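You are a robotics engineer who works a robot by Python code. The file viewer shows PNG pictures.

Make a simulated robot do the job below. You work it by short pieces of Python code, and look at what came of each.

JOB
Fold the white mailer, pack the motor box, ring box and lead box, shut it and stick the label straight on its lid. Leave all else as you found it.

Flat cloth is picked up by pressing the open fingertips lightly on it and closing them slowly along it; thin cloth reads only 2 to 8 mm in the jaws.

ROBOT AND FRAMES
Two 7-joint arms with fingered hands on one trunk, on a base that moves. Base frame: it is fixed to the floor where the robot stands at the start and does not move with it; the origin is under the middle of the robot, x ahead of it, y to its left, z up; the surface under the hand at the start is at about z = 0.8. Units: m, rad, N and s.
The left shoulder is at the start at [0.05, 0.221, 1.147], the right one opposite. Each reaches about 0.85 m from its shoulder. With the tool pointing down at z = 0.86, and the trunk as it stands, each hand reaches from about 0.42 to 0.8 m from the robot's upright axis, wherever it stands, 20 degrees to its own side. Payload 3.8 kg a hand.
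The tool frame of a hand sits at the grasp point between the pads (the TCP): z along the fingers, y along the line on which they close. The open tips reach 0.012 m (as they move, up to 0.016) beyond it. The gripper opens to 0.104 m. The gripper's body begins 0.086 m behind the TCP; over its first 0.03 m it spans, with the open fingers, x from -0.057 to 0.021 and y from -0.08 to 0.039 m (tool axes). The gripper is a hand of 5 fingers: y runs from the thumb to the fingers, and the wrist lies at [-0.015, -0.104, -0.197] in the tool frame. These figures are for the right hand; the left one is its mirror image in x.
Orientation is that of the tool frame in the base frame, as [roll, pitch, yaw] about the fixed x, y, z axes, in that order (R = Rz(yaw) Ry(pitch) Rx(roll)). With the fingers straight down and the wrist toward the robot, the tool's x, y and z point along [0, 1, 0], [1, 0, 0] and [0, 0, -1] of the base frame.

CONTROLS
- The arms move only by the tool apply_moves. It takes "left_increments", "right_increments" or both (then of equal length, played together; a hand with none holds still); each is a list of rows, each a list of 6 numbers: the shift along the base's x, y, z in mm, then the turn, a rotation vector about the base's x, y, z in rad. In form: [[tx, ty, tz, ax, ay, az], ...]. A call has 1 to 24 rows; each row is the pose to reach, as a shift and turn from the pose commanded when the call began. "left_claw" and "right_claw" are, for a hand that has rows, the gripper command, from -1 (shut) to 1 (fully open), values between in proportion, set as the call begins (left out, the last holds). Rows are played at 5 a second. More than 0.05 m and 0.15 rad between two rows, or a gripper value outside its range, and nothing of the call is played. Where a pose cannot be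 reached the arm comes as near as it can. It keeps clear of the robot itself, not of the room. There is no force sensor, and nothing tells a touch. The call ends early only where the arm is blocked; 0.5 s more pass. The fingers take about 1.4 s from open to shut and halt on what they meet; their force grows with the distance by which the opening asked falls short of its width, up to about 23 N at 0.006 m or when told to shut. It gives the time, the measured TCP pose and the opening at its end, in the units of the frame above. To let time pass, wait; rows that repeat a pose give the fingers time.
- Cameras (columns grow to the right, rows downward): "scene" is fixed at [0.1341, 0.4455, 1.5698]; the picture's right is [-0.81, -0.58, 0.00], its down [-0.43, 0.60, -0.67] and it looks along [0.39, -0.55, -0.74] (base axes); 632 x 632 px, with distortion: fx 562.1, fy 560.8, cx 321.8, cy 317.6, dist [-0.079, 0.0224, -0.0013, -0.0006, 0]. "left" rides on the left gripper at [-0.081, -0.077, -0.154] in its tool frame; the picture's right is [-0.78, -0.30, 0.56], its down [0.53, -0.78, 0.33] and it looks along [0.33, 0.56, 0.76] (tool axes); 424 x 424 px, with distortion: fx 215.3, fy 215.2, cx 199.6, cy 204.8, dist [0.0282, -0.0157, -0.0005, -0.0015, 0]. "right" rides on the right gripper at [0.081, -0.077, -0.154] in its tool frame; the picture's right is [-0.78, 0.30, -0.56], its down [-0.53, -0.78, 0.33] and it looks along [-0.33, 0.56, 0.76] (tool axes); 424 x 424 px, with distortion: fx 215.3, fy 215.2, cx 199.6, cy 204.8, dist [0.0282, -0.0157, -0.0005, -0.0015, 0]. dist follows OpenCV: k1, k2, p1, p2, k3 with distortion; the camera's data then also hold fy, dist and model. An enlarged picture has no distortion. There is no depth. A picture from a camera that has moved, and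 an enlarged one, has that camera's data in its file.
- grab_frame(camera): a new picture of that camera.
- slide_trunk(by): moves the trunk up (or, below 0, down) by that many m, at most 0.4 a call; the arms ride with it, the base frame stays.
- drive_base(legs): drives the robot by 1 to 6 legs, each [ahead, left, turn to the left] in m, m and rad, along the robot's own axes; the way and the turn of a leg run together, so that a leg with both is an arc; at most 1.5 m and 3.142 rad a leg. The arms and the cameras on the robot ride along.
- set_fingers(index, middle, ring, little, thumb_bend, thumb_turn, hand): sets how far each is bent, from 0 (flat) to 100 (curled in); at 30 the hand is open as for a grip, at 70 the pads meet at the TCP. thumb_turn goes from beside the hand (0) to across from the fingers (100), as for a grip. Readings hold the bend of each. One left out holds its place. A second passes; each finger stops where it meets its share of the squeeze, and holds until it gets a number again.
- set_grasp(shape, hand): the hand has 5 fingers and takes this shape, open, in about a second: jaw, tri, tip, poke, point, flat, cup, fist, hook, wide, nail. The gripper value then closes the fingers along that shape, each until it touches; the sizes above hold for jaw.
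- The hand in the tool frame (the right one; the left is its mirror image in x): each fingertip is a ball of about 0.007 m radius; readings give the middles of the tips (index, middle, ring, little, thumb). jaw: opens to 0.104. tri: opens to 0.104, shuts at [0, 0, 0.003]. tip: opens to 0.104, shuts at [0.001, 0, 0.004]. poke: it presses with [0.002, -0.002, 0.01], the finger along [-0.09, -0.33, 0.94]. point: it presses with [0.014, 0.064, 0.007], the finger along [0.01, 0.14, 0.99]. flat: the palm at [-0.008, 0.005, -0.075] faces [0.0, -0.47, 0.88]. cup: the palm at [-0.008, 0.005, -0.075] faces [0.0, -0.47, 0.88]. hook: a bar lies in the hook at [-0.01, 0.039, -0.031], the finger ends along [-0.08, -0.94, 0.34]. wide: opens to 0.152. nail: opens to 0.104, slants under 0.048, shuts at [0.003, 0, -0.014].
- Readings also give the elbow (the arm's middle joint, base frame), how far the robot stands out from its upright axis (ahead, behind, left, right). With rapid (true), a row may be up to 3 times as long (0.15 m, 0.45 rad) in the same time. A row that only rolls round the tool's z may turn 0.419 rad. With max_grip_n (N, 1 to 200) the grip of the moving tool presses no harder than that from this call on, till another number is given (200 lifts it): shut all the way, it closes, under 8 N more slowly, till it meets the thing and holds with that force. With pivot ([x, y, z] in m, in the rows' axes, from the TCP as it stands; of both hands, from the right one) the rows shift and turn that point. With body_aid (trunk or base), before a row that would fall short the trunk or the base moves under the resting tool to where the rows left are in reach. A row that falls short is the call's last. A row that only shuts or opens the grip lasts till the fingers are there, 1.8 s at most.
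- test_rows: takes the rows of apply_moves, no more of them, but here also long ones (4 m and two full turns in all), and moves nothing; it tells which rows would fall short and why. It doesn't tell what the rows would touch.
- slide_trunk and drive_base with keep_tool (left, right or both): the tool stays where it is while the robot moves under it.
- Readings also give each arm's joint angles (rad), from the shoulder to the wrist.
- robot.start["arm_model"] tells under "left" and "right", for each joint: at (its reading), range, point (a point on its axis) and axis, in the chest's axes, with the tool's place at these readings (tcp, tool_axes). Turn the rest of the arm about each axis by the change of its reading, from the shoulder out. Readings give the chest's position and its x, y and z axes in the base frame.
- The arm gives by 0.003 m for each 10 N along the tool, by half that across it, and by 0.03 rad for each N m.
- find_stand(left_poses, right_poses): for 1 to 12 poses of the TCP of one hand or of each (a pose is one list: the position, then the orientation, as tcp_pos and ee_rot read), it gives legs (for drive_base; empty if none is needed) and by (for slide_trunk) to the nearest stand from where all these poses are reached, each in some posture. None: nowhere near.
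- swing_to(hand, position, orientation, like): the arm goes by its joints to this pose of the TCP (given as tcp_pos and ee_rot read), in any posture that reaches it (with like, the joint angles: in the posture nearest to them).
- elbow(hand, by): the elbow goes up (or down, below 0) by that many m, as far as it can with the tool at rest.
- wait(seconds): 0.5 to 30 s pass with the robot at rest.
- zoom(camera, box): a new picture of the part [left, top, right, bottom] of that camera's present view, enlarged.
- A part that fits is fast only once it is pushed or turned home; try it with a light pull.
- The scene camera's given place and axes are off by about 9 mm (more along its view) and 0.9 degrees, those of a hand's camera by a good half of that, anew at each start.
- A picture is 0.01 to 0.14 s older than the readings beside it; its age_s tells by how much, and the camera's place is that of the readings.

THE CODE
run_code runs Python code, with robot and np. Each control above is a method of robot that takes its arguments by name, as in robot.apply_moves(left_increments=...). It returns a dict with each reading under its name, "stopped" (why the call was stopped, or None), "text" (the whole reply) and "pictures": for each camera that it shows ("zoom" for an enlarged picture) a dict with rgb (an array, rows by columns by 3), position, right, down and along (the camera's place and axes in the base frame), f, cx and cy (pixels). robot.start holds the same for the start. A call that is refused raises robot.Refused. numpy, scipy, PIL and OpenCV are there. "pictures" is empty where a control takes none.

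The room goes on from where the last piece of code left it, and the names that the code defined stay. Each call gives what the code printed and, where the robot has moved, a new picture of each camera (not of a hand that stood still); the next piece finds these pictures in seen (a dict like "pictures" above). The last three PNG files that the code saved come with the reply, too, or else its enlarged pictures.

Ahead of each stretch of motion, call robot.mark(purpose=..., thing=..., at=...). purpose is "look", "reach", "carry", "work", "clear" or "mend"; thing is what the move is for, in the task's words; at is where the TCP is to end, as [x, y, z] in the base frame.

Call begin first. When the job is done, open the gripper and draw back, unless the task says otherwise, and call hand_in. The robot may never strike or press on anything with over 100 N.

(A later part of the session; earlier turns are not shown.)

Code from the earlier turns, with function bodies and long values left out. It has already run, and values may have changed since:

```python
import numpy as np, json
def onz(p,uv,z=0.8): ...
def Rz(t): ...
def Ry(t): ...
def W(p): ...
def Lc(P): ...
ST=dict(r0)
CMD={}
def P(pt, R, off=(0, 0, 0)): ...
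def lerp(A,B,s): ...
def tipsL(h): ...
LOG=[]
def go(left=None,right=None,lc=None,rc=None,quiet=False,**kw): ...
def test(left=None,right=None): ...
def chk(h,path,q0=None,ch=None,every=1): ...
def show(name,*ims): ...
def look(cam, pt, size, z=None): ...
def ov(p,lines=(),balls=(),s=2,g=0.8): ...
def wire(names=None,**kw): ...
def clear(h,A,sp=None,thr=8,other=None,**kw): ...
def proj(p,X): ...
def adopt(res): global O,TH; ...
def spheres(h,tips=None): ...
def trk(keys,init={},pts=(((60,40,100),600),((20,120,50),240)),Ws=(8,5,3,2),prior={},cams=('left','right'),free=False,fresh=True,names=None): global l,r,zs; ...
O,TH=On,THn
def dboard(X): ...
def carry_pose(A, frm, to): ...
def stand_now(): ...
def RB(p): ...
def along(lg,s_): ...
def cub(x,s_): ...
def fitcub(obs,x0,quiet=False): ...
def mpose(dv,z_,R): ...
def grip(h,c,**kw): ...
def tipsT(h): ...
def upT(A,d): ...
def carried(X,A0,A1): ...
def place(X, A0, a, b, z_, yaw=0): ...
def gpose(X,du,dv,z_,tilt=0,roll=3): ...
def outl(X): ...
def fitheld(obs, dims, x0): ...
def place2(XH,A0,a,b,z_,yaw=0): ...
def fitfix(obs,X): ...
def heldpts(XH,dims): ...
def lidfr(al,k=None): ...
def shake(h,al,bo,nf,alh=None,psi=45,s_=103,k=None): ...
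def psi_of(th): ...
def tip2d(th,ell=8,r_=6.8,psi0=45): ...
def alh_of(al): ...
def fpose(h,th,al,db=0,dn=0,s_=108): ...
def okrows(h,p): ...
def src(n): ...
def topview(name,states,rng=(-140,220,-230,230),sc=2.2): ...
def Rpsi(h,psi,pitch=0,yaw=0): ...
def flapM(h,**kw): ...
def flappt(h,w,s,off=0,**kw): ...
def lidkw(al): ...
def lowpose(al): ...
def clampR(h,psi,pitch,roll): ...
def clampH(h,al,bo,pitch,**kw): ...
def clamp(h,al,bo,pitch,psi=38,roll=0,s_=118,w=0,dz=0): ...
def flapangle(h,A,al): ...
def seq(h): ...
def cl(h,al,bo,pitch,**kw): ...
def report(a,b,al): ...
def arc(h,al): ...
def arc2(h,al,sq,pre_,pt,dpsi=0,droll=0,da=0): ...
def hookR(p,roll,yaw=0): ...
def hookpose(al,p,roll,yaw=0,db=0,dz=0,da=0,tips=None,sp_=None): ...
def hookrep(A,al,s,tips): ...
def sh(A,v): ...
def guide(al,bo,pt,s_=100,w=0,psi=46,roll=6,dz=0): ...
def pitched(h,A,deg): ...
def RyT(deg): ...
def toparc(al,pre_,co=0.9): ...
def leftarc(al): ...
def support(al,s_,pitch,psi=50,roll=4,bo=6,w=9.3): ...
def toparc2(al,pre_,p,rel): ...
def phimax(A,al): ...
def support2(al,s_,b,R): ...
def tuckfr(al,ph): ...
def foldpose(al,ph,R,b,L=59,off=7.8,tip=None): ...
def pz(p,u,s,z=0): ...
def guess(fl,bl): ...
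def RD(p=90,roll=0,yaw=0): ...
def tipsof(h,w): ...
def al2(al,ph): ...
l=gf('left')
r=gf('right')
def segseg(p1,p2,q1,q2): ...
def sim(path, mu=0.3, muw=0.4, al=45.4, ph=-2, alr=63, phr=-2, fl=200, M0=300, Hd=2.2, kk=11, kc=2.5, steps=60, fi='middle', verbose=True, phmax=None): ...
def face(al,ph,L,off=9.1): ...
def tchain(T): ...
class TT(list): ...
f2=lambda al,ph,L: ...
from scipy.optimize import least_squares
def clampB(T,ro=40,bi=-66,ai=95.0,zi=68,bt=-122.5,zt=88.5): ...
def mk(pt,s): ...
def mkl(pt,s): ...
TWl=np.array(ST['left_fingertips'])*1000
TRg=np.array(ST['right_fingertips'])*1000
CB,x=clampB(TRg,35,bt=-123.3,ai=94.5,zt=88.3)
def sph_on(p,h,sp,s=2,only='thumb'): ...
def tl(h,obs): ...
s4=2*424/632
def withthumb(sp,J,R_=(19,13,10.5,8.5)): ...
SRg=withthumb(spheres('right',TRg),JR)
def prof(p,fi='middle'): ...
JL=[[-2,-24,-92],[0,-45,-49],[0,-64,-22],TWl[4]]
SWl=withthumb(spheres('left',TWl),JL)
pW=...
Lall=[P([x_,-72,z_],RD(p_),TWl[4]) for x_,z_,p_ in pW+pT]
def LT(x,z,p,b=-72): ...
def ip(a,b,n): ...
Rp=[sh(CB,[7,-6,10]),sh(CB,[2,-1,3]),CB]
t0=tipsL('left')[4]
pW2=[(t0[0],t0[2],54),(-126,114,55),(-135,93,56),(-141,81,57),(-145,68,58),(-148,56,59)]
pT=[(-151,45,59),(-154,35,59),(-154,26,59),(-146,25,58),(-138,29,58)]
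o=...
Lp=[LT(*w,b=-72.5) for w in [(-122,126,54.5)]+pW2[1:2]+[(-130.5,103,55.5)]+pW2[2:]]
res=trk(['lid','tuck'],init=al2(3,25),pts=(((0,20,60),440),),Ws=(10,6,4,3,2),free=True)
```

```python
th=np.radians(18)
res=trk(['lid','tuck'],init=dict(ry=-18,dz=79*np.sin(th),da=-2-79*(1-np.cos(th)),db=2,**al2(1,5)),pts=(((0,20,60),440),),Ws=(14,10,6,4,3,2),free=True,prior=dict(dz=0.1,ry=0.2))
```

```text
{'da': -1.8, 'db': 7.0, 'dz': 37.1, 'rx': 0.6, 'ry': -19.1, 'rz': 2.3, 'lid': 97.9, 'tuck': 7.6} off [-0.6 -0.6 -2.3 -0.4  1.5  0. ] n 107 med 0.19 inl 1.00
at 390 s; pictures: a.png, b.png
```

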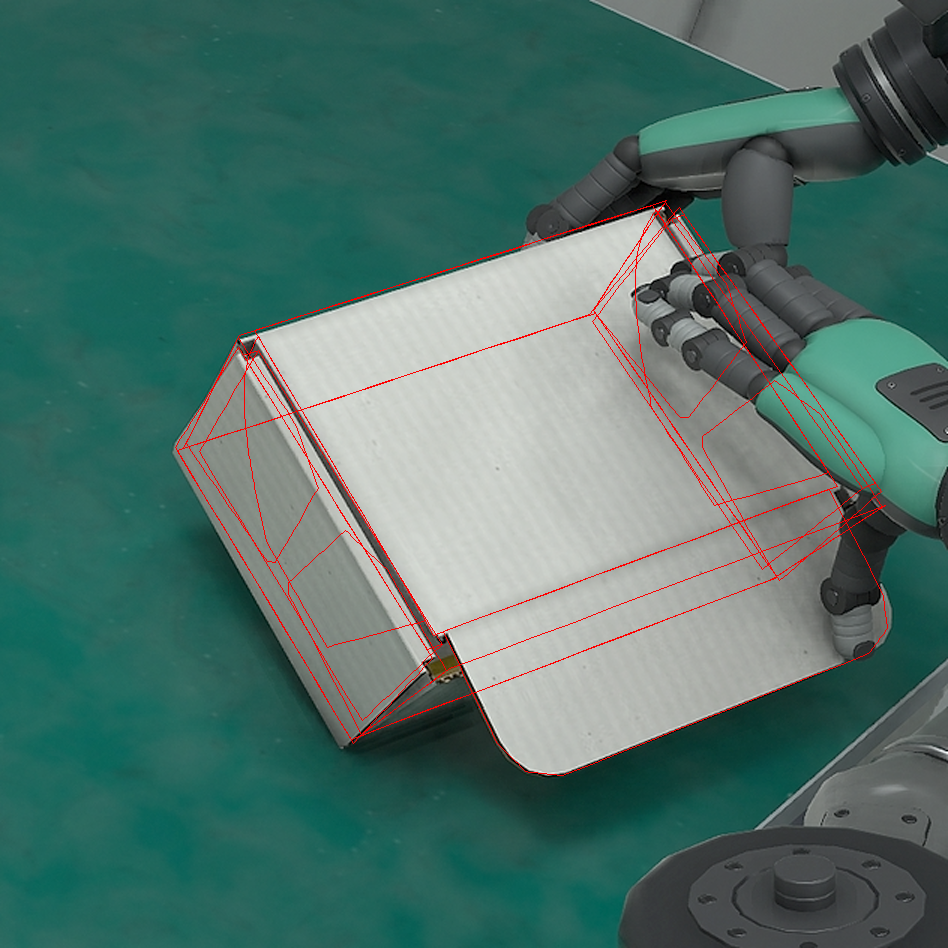

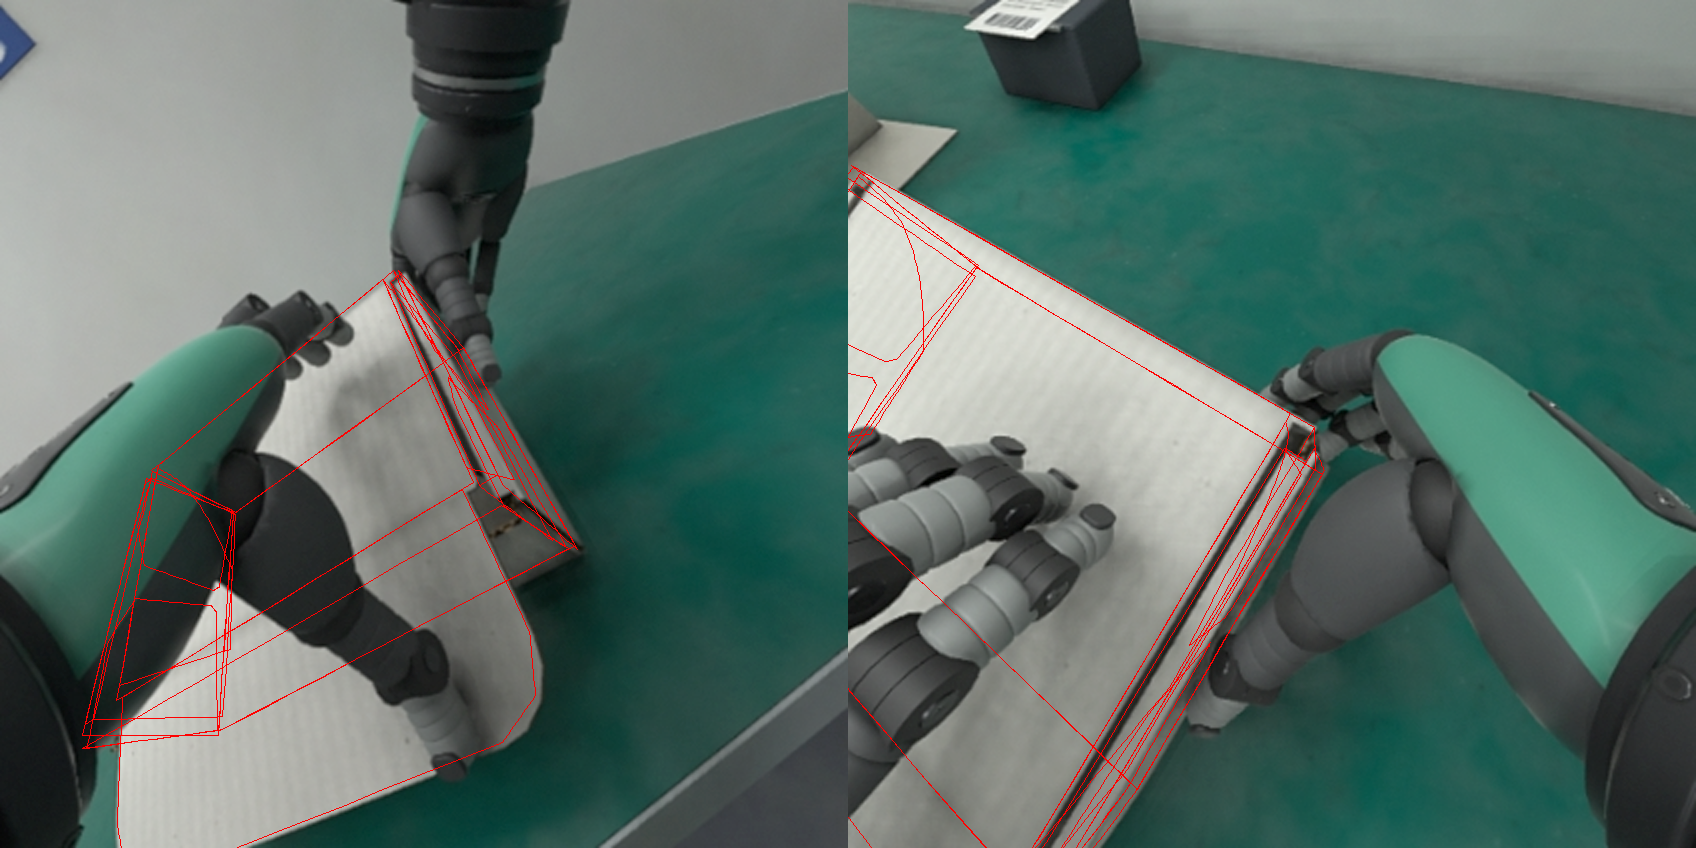

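```python
zA=look('scene',[-85,120,30],170);zB=look('left',[-95,-115,35],150);zC=look('scene',[55,0,110],330);zD=look('left',[55,-115,110],150);zE=look('right',[55,-115,125],100)
show('a',ov(zA,wire(**res),s=s4)[:848,:848],ov(zB,wire(**res)));show('b',ov(zC,wire(**res),s=s4)[:848,:848],ov(zD,wire(**res)));show('c',ov(zE,wire(**res)))
print(Lc(onz(zs[0],np.array([345,747])/1.5,0.7993)),Lc(onz(l,np.array([583,552])/2,0.7993)))
```

```text
[[-75.169 120.908   0.   ]] [[ -66.866 -117.588    0.   ]]
at 390 s; pictures: a.png, b.png, c.png
```

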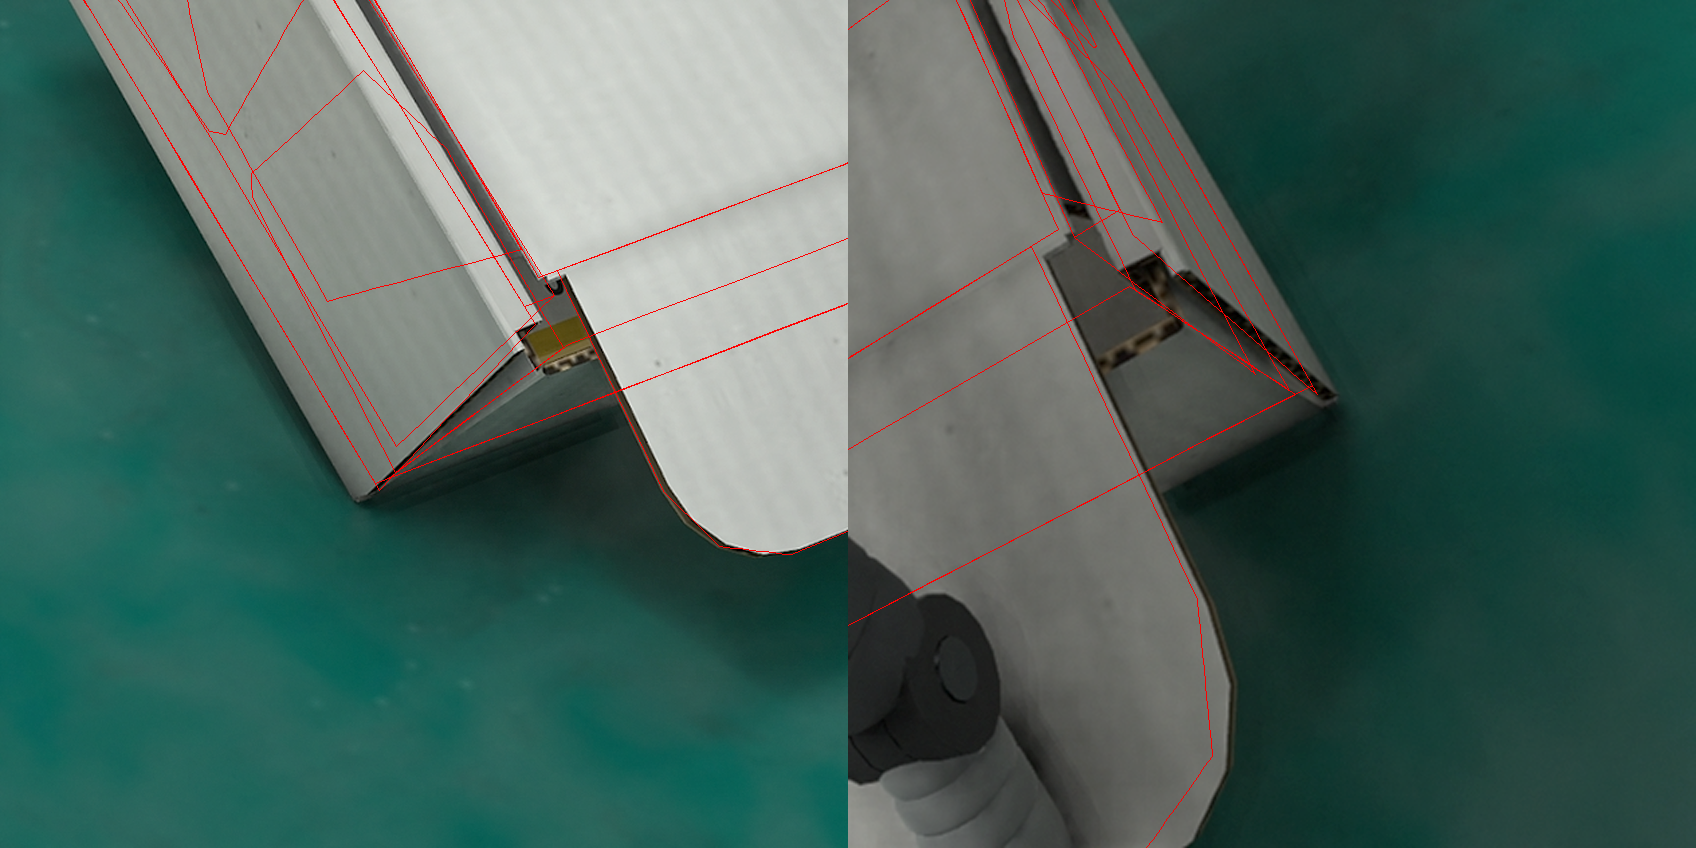

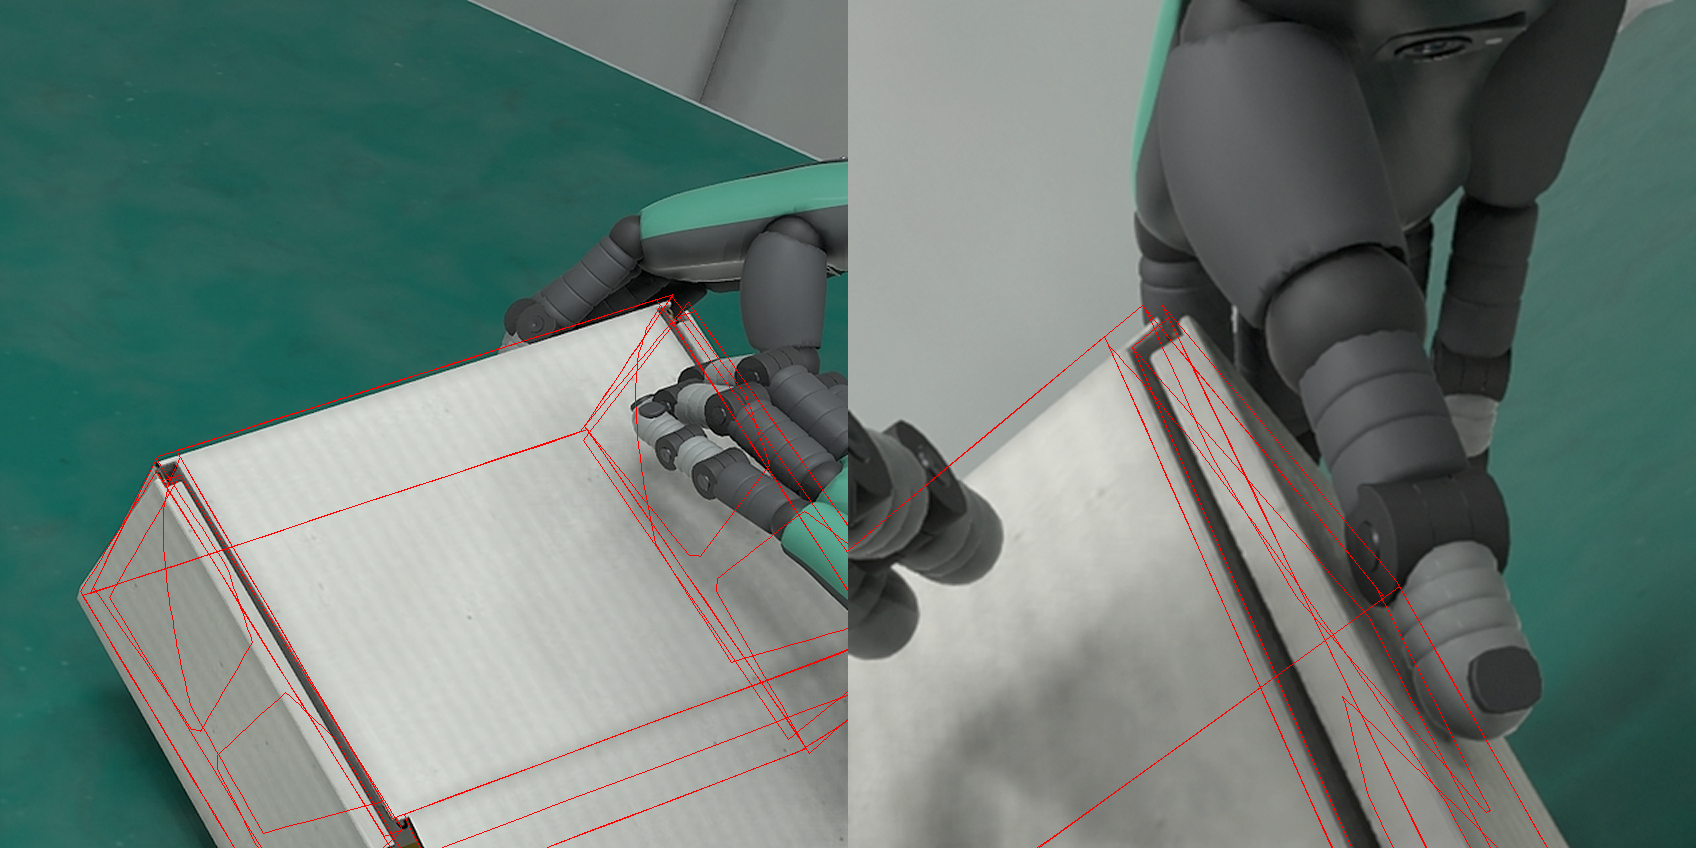

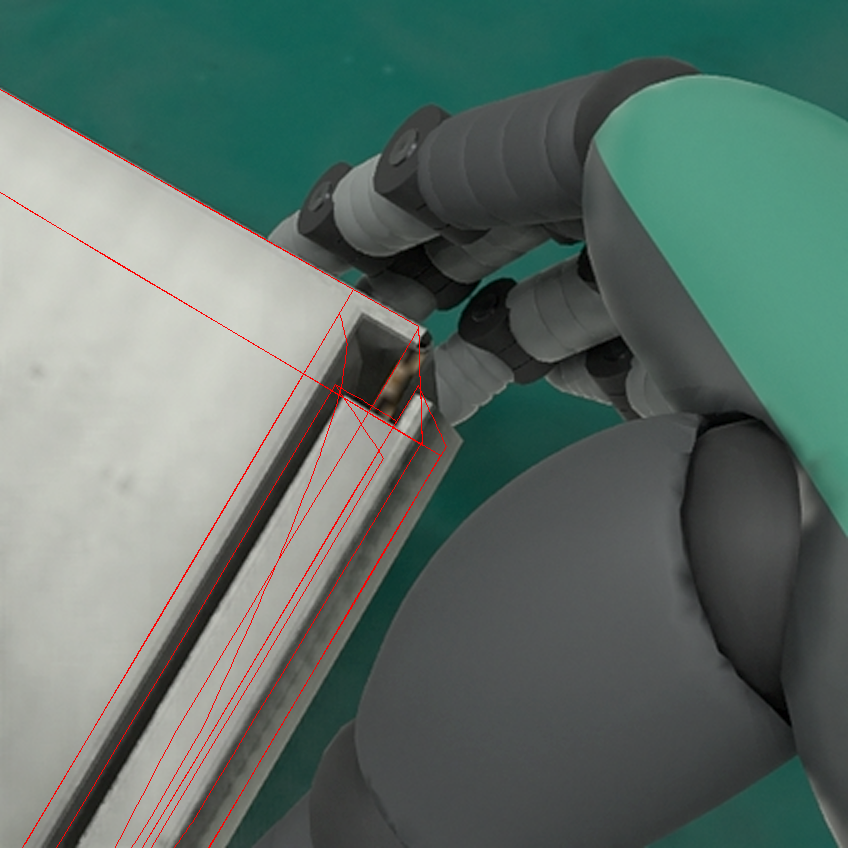

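```python
u=lambda a_,s_: (np.array(a_,float)+.5)/s_-.5
obs=[(zA,u((360,502),s4),(-78.5,122.5,0)),(zC,u((78,596),s4),(78.5,122.5,0)),(zC,u((155,465),s4),(86.5,119,80)),(zC,u((670,300),s4),(86.5,-119,80)),
     (zB,u((487,402),2),(-78.5,-122.5,0)),(zD,u((312,320),2),(86.5,-119,80)),(zE,u((430,335),2),(86.5,-119,80)),(zE,u((462,440),2),(78.5,-122.5,0))]
def tp(x,pt):
    return Rz(np.radians(x[2]))@(Ry(-np.radians(x[3]))@(np.array(pt,float)-[-79.5,0,0])+[-79.5,0,0])+[x[0],x[1],0]
def f(x): return np.concatenate([(proj(p,W(tp(x,pt)))[0]-uv)*np.linalg.norm(W(tp(x,pt))-p['position'])/p['f']*1000 for p,uv,pt in obs])
s_=least_squares(f,[8,2,2,19]);print(s_.x.round(1),f(s_.x).round(1));XT=s_.x
ob2=[(zA,u((567,277),s4),lambda al,ph:tuckfr(al,ph)[0]+[0,105.5,1]+4*tuckfr(al,ph)[1]),(zB,u((197,258),2),lambda al,ph:tuckfr(al,ph)[0]+[0,-105.5,1]+4*tuckfr(al,ph)[1])]
print([Lc(onz(p,uv,0.7993+0.081)).round(0) for p,uv,_ in ob2])
th=np.radians(XT[3]);g0=dict(ry=-XT[3],dz=79.5*np.sin(th),da=XT[0]-79.5*(1-np.cos(th)),db=XT[1],rz=XT[2],rx=0)
res=trk(['lid','tuck'],init=dict(g0,**al2(0.5,8)),Ws=(6,4,3,2),fresh=False,prior=dict(dz=20,ry=30,rx=30,da=5,db=5,rz=10))
```

```text
[ 8.8  6.1  2.6 21.8] [-2.5  0.3 -1.1  2.4  0.4  0.4  0.7 -0.2  0.5 -3.3 -0.1 -0.9 -0.3  0.7 -0.9  1.7]
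[array([[-96., 106.,  81.]]), array([[ -89., -104.,   81.]])]
{'da': 3.2, 'db': 6.2, 'dz': 29.5, 'rx': 0.0, 'ry': -21.8, 'rz': 2.4, 'lid': 94.6, 'tuck': -2.9} off [ 0.2  0.6 -1.5  0.2  0.6  0.3] n 104 med 0.31 inl 1.00
at 390 s; pictures: a.png, b.png
```

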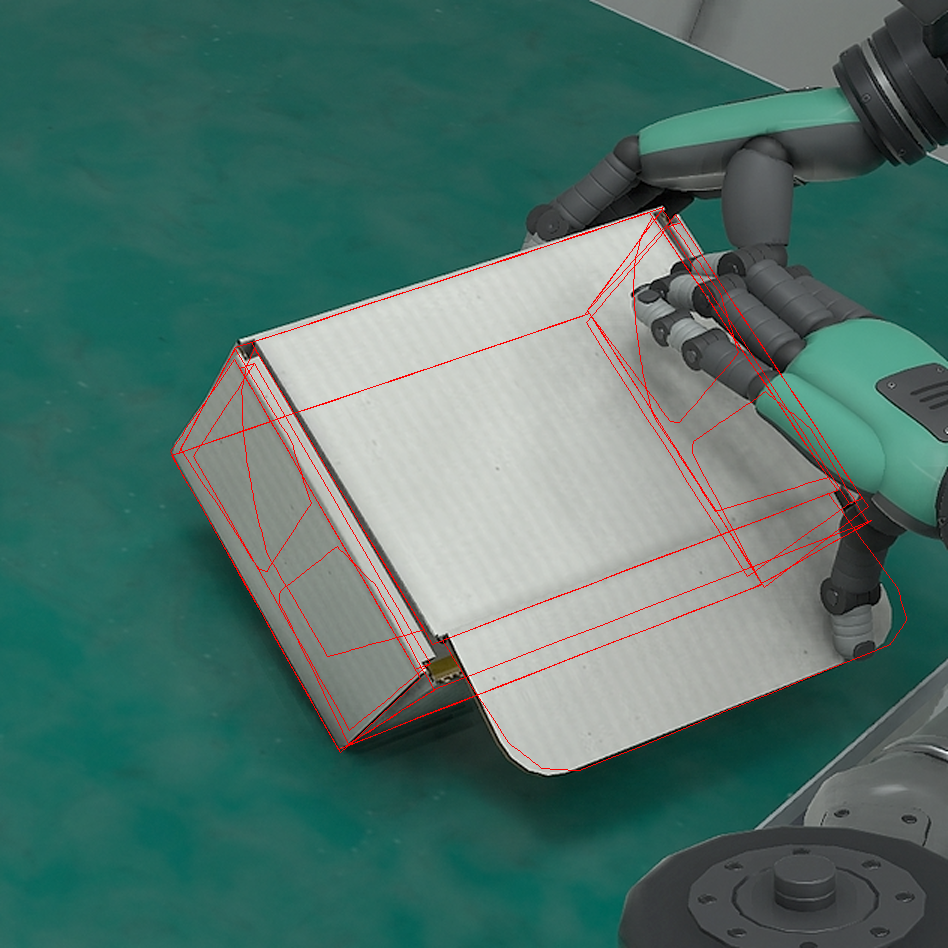

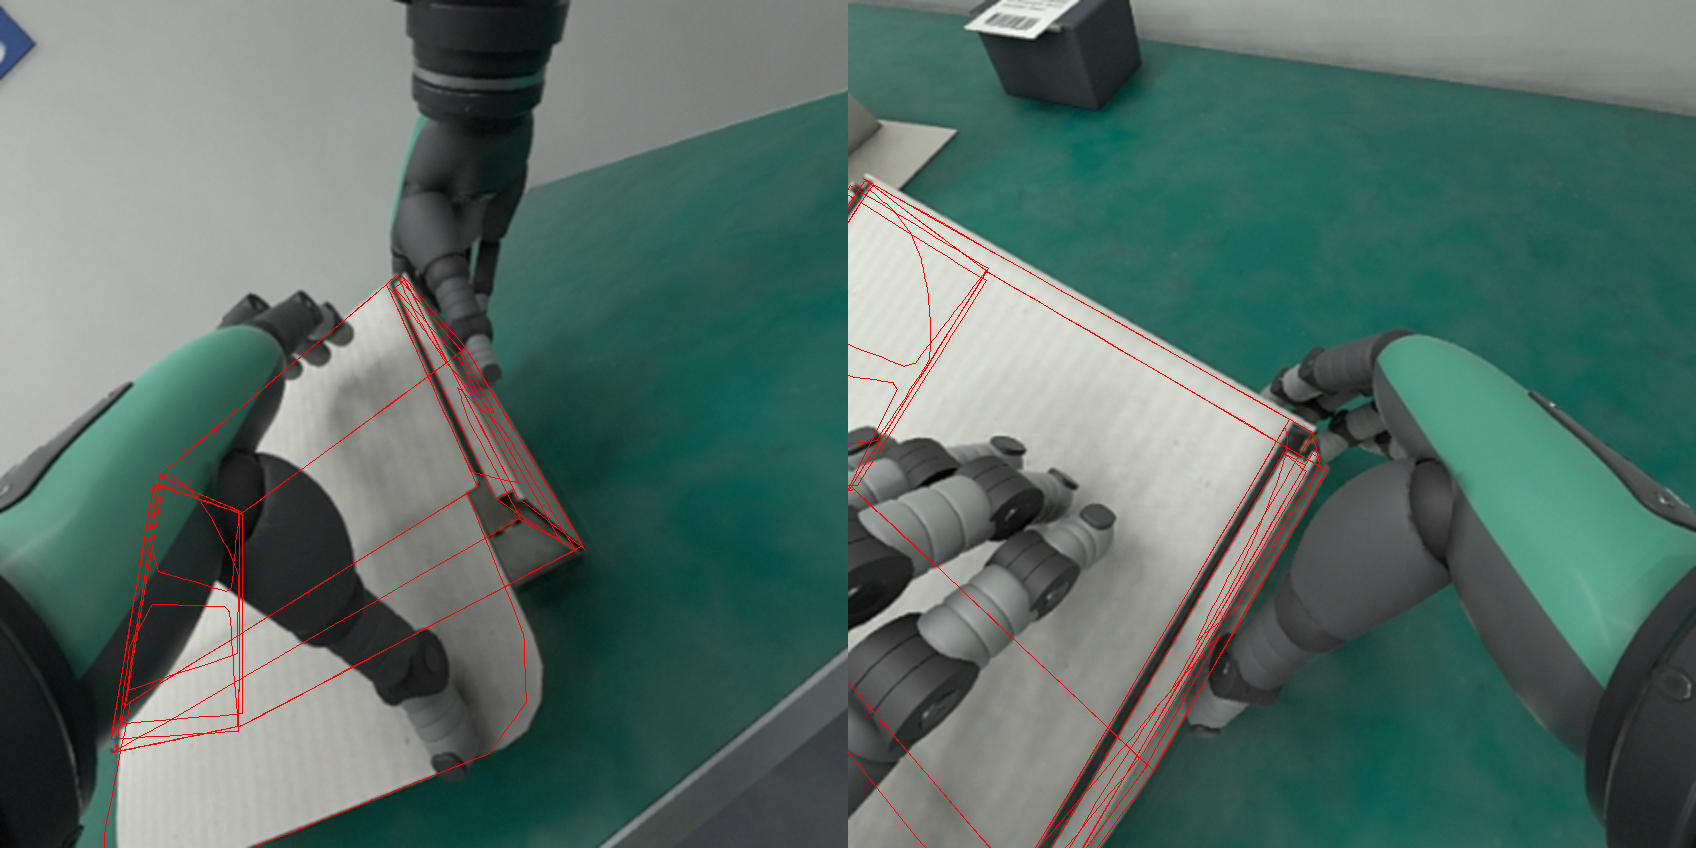

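```python
Rrel=Rz(-TH)@CMD['right'][1]
adopt(dict(da=XT[0],db=XT[1],rz=XT[2]))
print(tipsL('left').round(1).tolist(),tipsL('right').round(1).tolist())
CB=P([96.5,-72.5,68],Rz(TH)@Rrel,TRg[0]);print(Lc(TRg/1000@CB[1].T+CB[0]).round(0).tolist())
t0=Lc(TWl[4]/1000@CMD['left'][1].T+CMD['left'][0]);print(t0)
Le=LT(-156,49,74.5,b=-71)
Lp=[P(t0*(1-s)+np.array([-156,-71,49])*s,lerp(CMD['left'],Le,s)[1],TWl[4]) for s in(0.2,0.4,0.55,0.7,0.82,0.92,1)]
for A in Lp: print(Lc(TWl/1000@A[1].T+A[0]).round(0)[[0,1,4]].tolist(),[c for c in clear('left',A,sp=SWl,thr=15,other=(CB,SRg)) if c[:2]=='HA'])
Rp=[lerp(CMD['right'],CB,0.5),CB]
print(okrows('left',Lp),okrows('right',Rp));chk('left',Lp,every=6)
robot.mark(purpose='mend',thing='mailer tuck',at=Le[0].tolist())
go(left=Lp,right=Rp)
for h in('left','right'): print(tipsL(h).round(0).tolist())
res=trk(['lid','tuck'],init=al2(4,35),pts=(((0,20,60),440),),Ws=(10,6,4,3,2),free=True)
```

```text
O [ 0.334 -0.483  0.799] TH -27.14 edge a -191.8
[[-15.3, -84.5, 140.5], [-14.4, -68.1, 140.3], [-15.4, -50.4, 143.7], [-30.0, -33.7, 156.6], [-159.7, -69.7, 57.5]] [[81.3, -81.8, 67.7], [79.7, -96.1, 59.0], [78.1, -113.4, 53.3], [94.6, -130.8, 57.0], [-35.1, -128.5, 85.8]]
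[[97.0, -72.0, 68.0], [96.0, -87.0, 59.0], [95.0, -104.0, 53.0], [112.0, -121.0, 57.0], [-18.0, -127.0, 88.0]]
[-160.124  -71.526   56.   ]
[[-11.0, -82.0, 131.0], [-10.0, -66.0, 131.0], [-159.0, -71.0, 55.0]] []
[[-6.0, -81.0, 122.0], [-6.0, -65.0, 122.0], [-158.0, -71.0, 53.0]] []
[[-3.0, -80.0, 115.0], [-2.0, -63.0, 114.0], [-158.0, -71.0, 52.0]] []
[[0.0, -79.0, 107.0], [1.0, -62.0, 107.0], [-157.0, -71.0, 51.0]] []
[[3.0, -78.0, 101.0], [3.0, -62.0, 101.0], [-157.0, -71.0, 50.0]] []
[[4.0, -77.0, 96.0], [4.0, -61.0, 96.0], [-156.0, -71.0, 50.0]] []
[[6.0, -77.0, 92.0], [6.0, -60.0, 92.0], [-156.0, -71.0, 49.0]] []
True True
0 [ 1.31  0.18 -1.63  1.77  0.04 -1.26  1.48] e0.0 elb [-381.  253.  233.] wr [-262.  -53.  206.]
6 [ 1.33  0.12 -1.57  1.63  0.3  -1.25  1.35] e0.0 elb [-372.  237.  238.] wr [-224.  -56.  219.]
TEXT ["left joints allow a turn about the tool's z of: [1.047, -1.396]", "right joints allow a turn about the tool's z of: [0.175, -0.698]"]
left tcp [-69.5 -72.1  62.9] err [ 1.1 -1.   6.1] rot [-1. -1.  1.] w 0.1515 bend [15.0, 16.0, 13.0, 0.0, 0.0, 100.0] q [1.323, 0.119, -1.55, 1.628, 0.302, -1.264, 1.333]
right tcp [ 49.6 -96.5  73. ] err [-0.8 -0.8 -1.6] rot [-8. -5. -3.] w 0.1125 bend [35.0, 39.0, 44.0, 36.0, 9.0, 99.0] q [-0.965, 2.449, 0.436, 1.401, 0.082, 0.368, 2.761]
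[[5.0, -78.0, 98.0], [7.0, -61.0, 98.0], [6.0, -43.0, 102.0], [-5.0, -27.0, 119.0], [-156.0, -72.0, 56.0]]
[[96.0, -73.0, 66.0], [95.0, -88.0, 58.0], [94.0, -105.0, 52.0], [111.0, -122.0, 56.0], [-17.0, -128.0, 84.0]]
{'da': -3.1, 'db': 2.9, 'dz': 0.6, 'rx': 0.6, 'ry': -0.3, 'rz': 0.8, 'lid': 93.5, 'tuck': 19.7} off [-0.6  1.   0.3  0.3 -0.2  0.1] n 93 med 0.22 inl 1.00
at 393 s; pictures: scene, right, left, a.png, b.png
```

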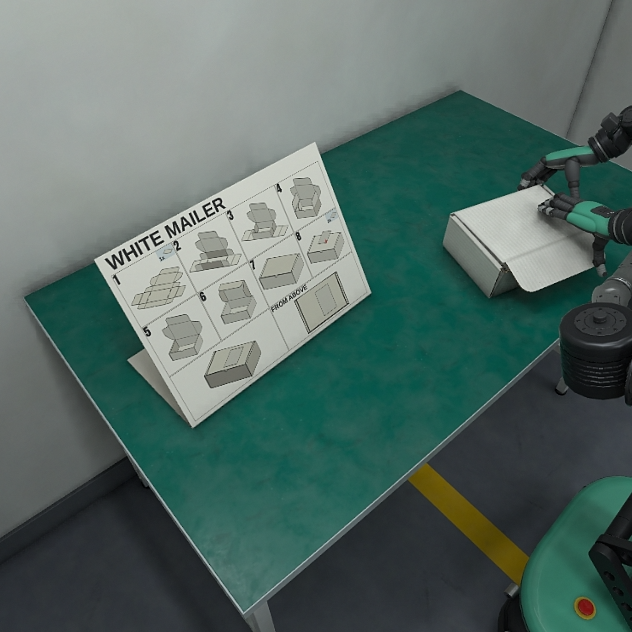

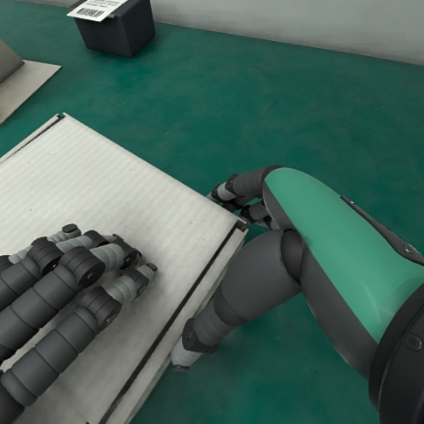

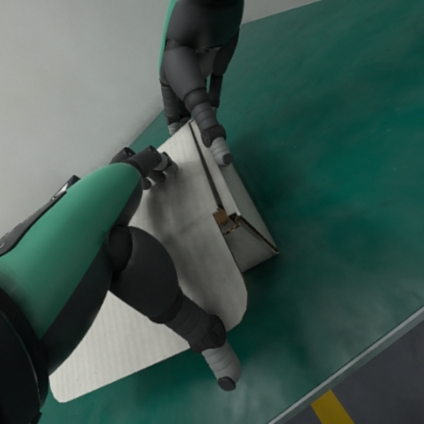

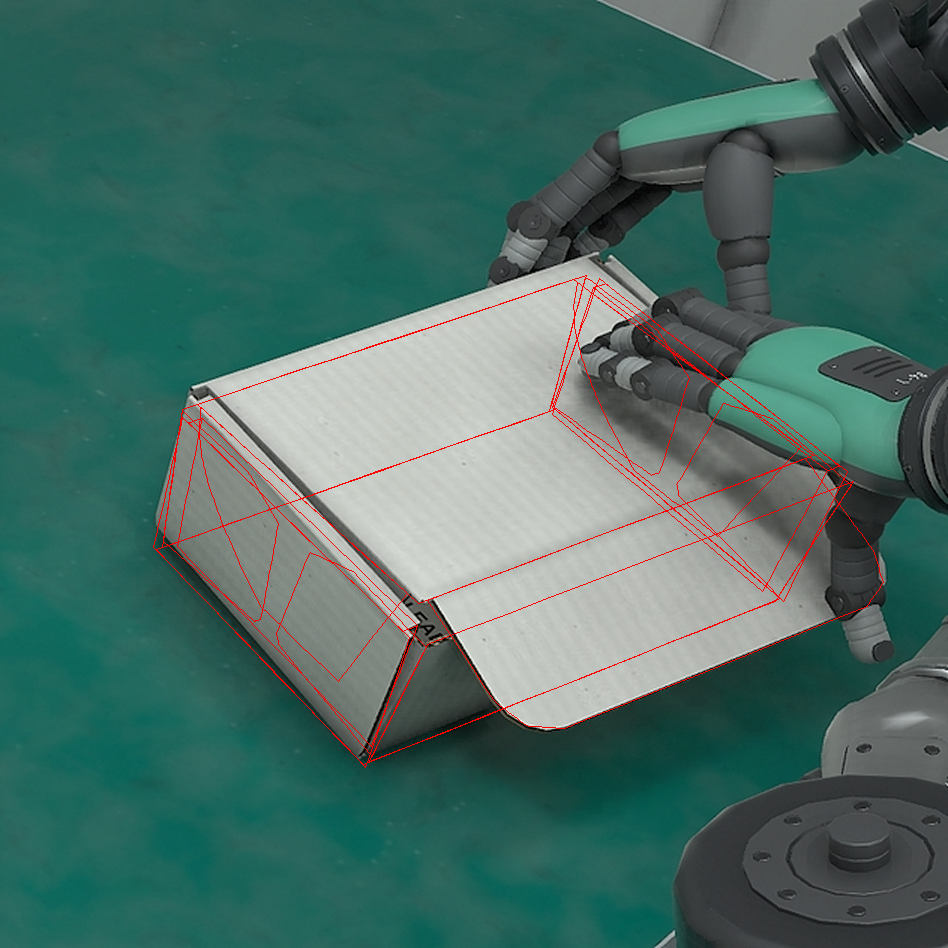

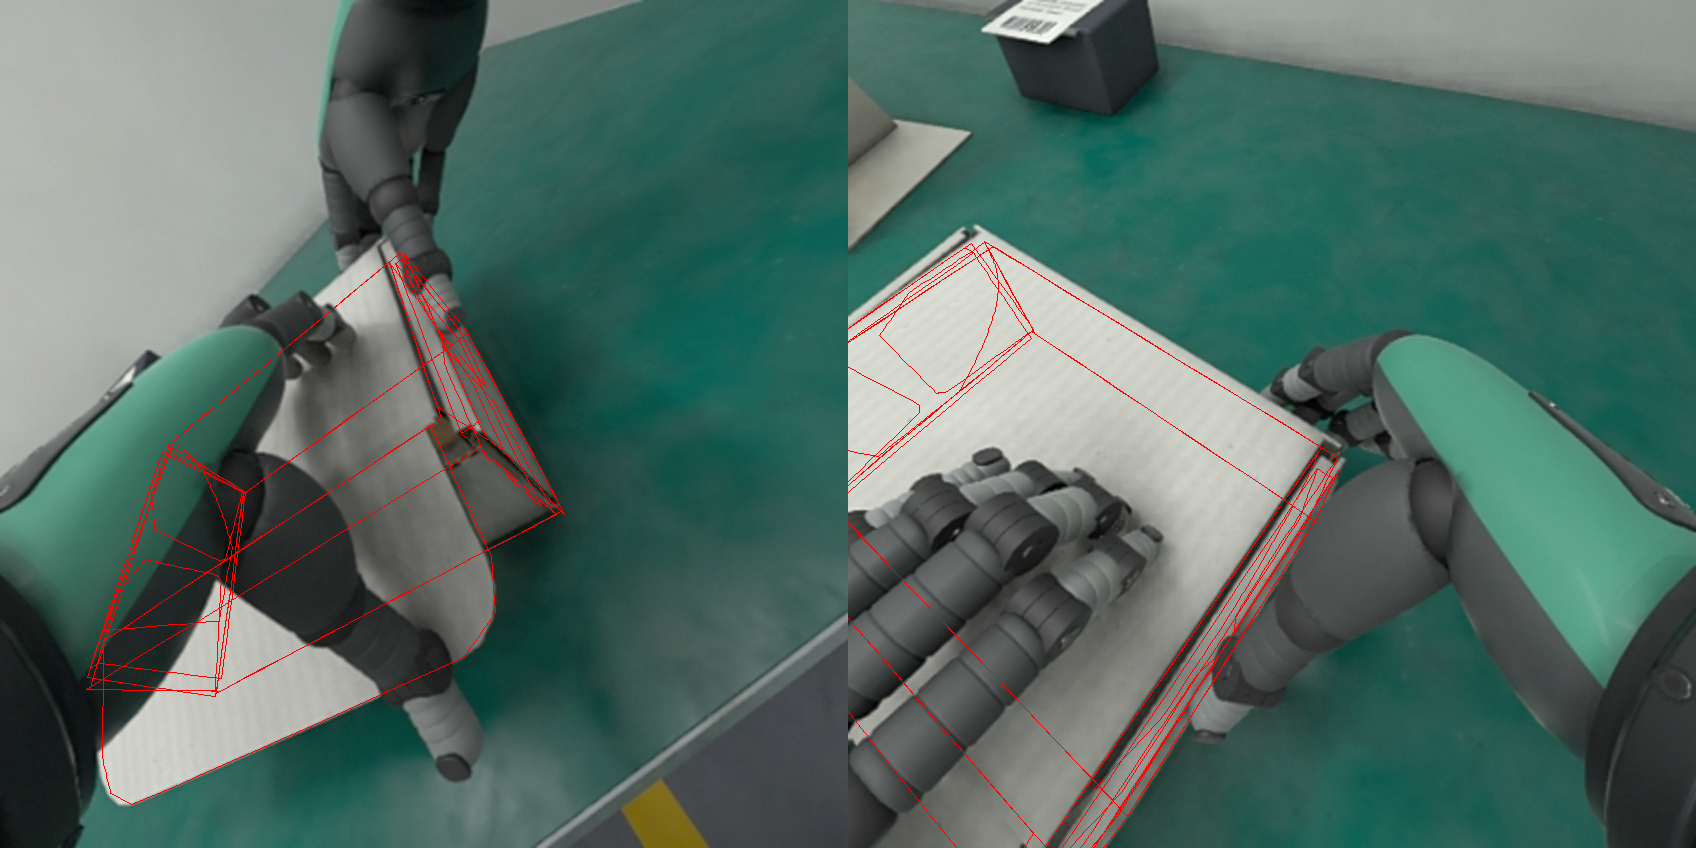

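```python
def tilt0(t,da=0,db=0,rz=0):
    th=np.radians(t);return dict(ry=-t,dz=79.5*np.sin(th),da=da-79.5*(1-np.cos(th)),db=db,rz=rz,rx=0)
res=trk(['lid','tuck','f'],init=dict(tilt0(4.5,0,3,0.8),**al2(1.5,18)),Ws=(8,6,4,3,2),fresh=False,free=True,prior=dict(dz=0.3,ry=0.3))
zB=look('left',[-95,-115,55],150);zA=look('scene',[-85,120,50],170)
show('c',ov(zA,wire(**res),s=s4)[:848,:848],ov(zB,wire(**res)))
print(robot.wait(seconds=0.5)['text'] if False else '')
```

```text
{'da': 0.2, 'db': 1.8, 'dz': 12.4, 'rx': 0.4, 'ry': -3.1, 'rz': 0.8, 'lid': 96.7, 'tuck': 12.5, 'f': 82.8} off [-0.   2.2 -0.2 -0.2  0.4  0.1] n 99 med 0.14 inl 0.99
at 393 s; pictures: a.png, b.png, c.png
```

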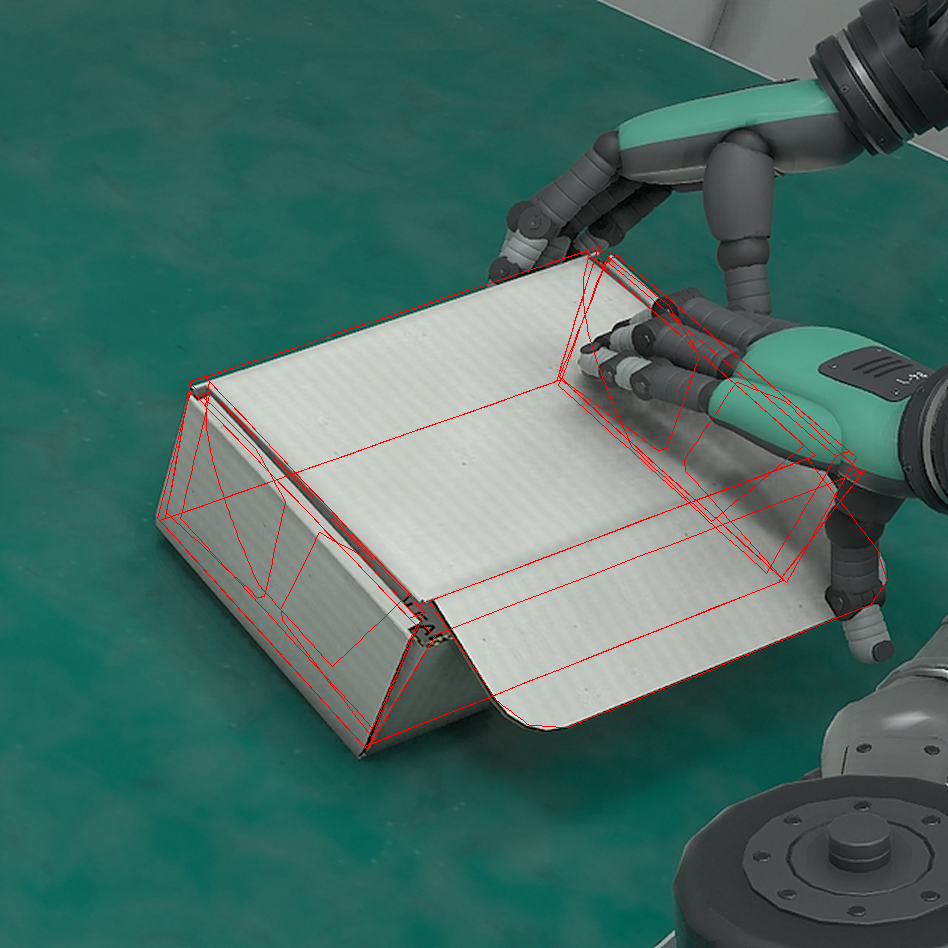

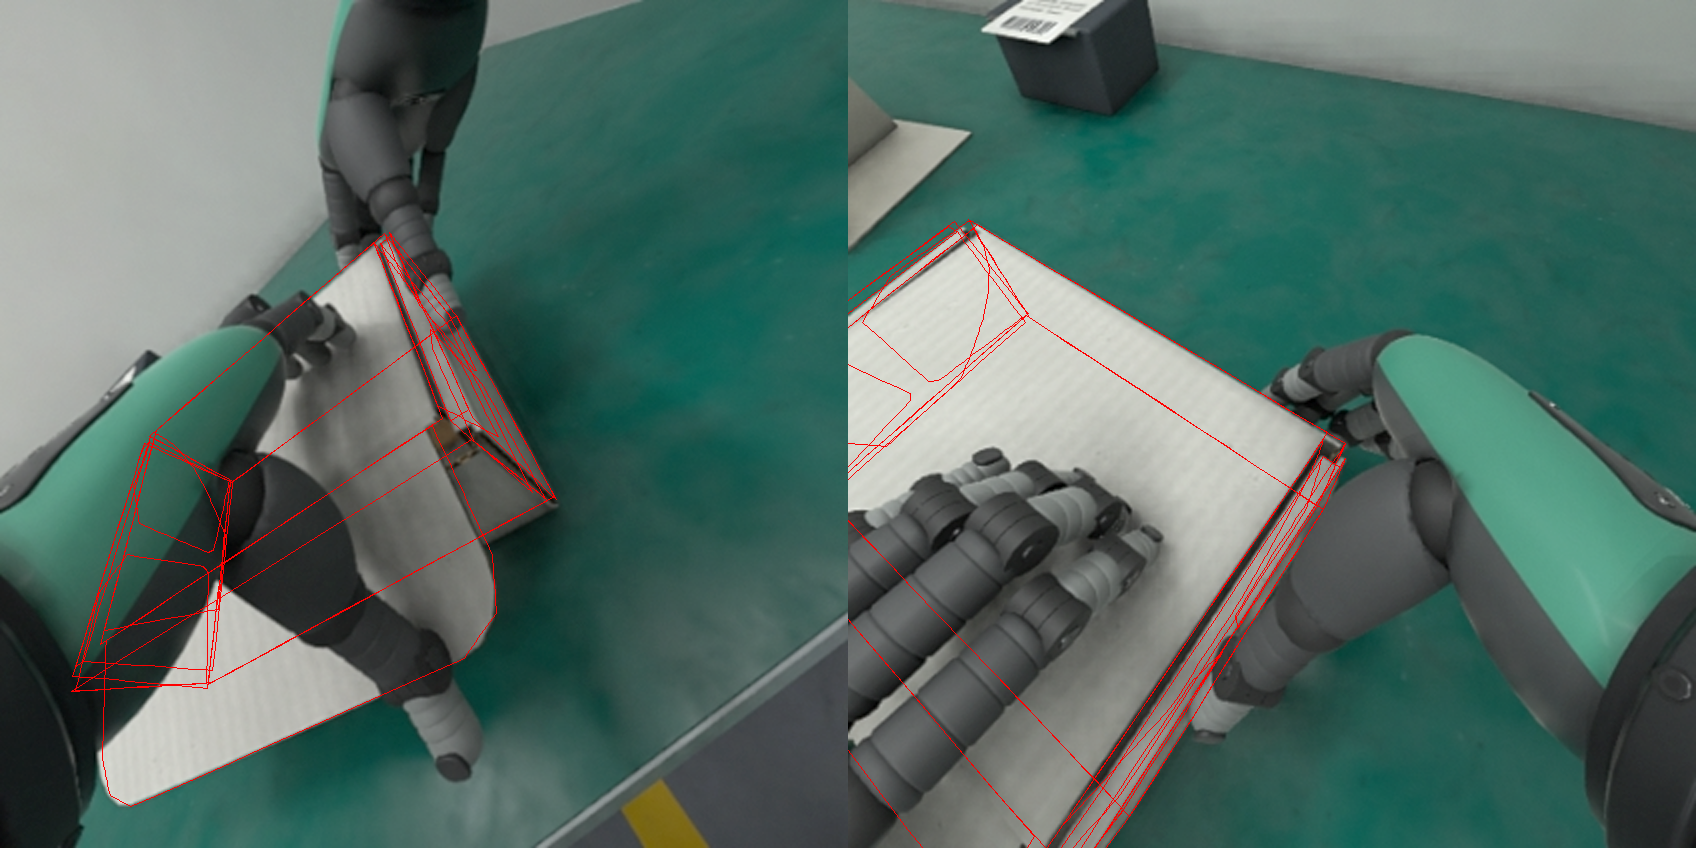

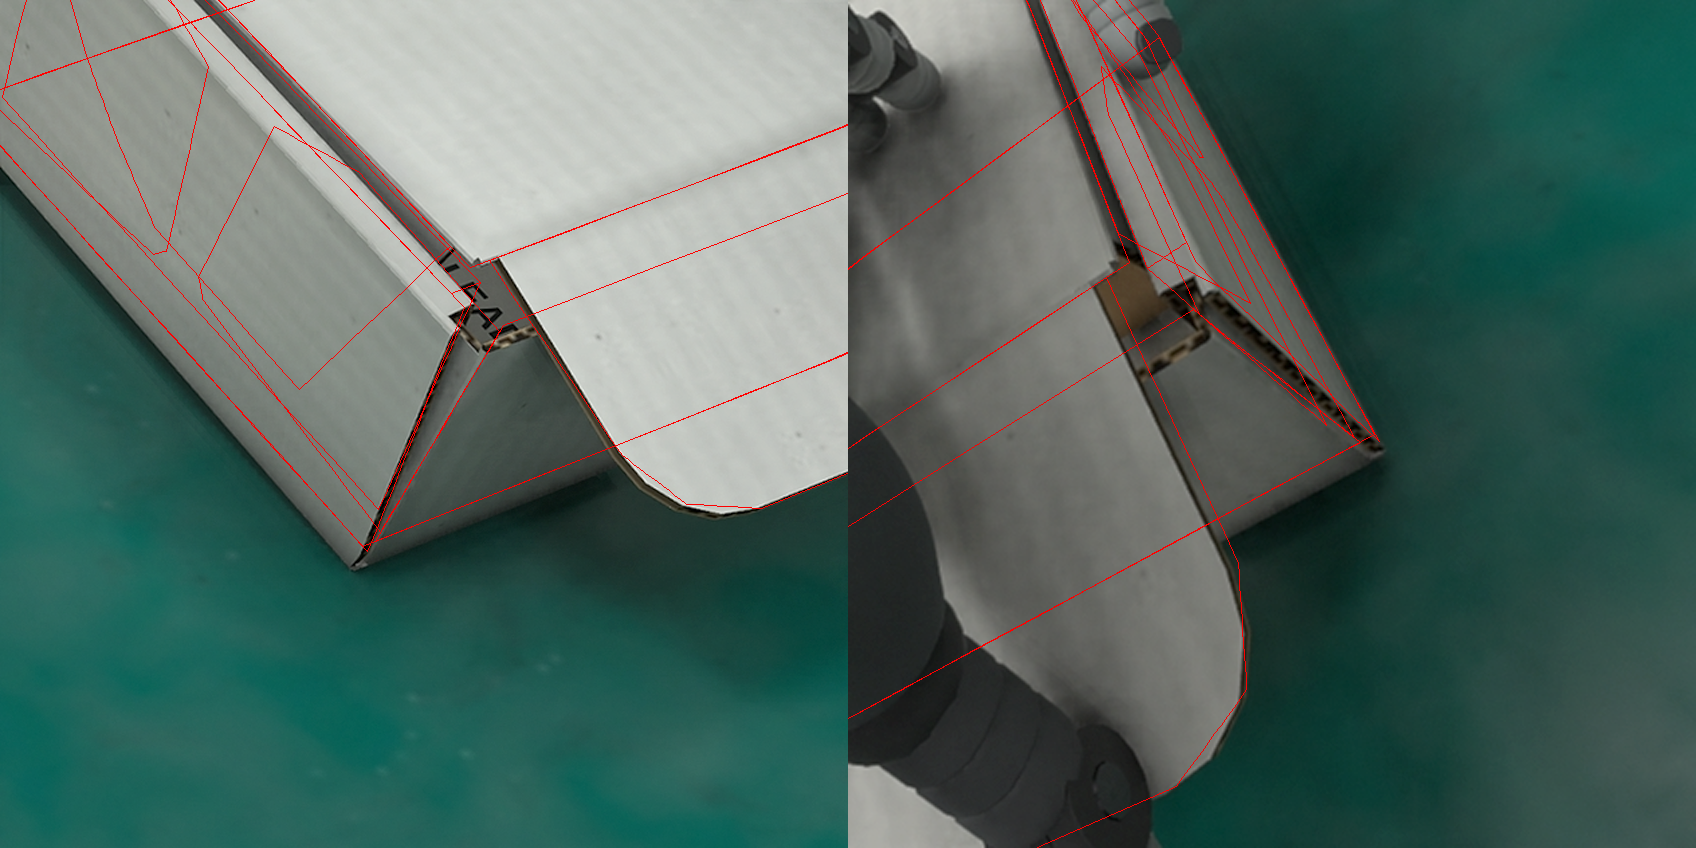

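```python
obs=[(zA,u((355,569),s4),(-78.5,122.5,0)),(zs[0],u((156,522),1.5),(78.5,122.5,0)),(zs[0],u((192,388),1.5),(86.5,119,80)),(zs[0],u((596,256),1.5),(86.5,-119,80)),
     (zB,u((535,455),2),(-78.5,-122.5,0)),(r,u((492,441),2),(86.5,-119,80)),(r,u((125,228),2),(86.5,119,80))]
s_=least_squares(f,[0,2,1,4]);print(s_.x.round(1),f(s_.x).round(1));XT=s_.x
for ph0 in(10,16,22):
    res=trk(['lid','tuck'],init=dict(tilt0(XT[3],*XT[:3]),**al2(1,ph0)),Ws=(6,4,3,2),fresh=False,prior=dict(dz=50,ry=100,rx=100,da=5,db=5,rz=10))
print(ST['left_tcp_pos'],CMD['left'][0],ST['chest_position'] if 'chest_position' in ST else [k for k in ST if 'chest' in k or 'trunk' in k])
for k in ST:
    if 'chest' in k or 'trunk' in k: print(k,ST[k],LOG[-2][1].get(k))
```

```text
[1.3 1.6 0.6 4.2] [-2.3  1.2 -0.5  4.  -2.1  0.5  1.2 -2.2  1.9 -1.8  1.6  2.9 -0.7 -2.1]
{'da': 1.1, 'db': 1.6, 'dz': 5.9, 'rx': 0.0, 'ry': -4.2, 'rz': 0.6, 'lid': 93.6, 'tuck': 13.2} off [ 0.7  1.8 -0.7  2.4 -0.1  0.1] n 100 med 0.17 inl 1.00
{'da': 1.1, 'db': 1.6, 'dz': 5.9, 'rx': 0.0, 'ry': -4.2, 'rz': 0.6, 'lid': 93.5, 'tuck': 13.5} off [ 0.8  1.7 -1.1  2.5 -0.2  0.2] n 99 med 0.17 inl 0.99
{'da': 1.1, 'db': 1.6, 'dz': 5.9, 'rx': 0.0, 'ry': -4.2, 'rz': 0.6, 'lid': 93.5, 'tuck': 13.4} off [ 0.8  1.7 -0.9  2.5 -0.2  0.2] n 99 med 0.17 inl 1.00
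[0.2392, -0.5158, 0.8622] [ 0.239 -0.514  0.856] ['trunk travel left (down, up)', 'chest position', 'chest axes']
trunk travel left (down, up) [-0.225, 0.232] [-0.225, 0.232]
chest position [-0.2319, -0.2804, 1.153] [-0.2311, -0.2806, 1.153]
chest axes [[0.9787, -0.15, -0.1402], [0.1515, 0.9885, 0.0001], [0.1386, -0.0213, 0.9901]] [[0.9786, -0.1499, -0.141], [0.1514, 0.9885, 0.0001], [0.1394, -0.0214, 0.99]]
at 393 s; pictures: a.png, b.png
```

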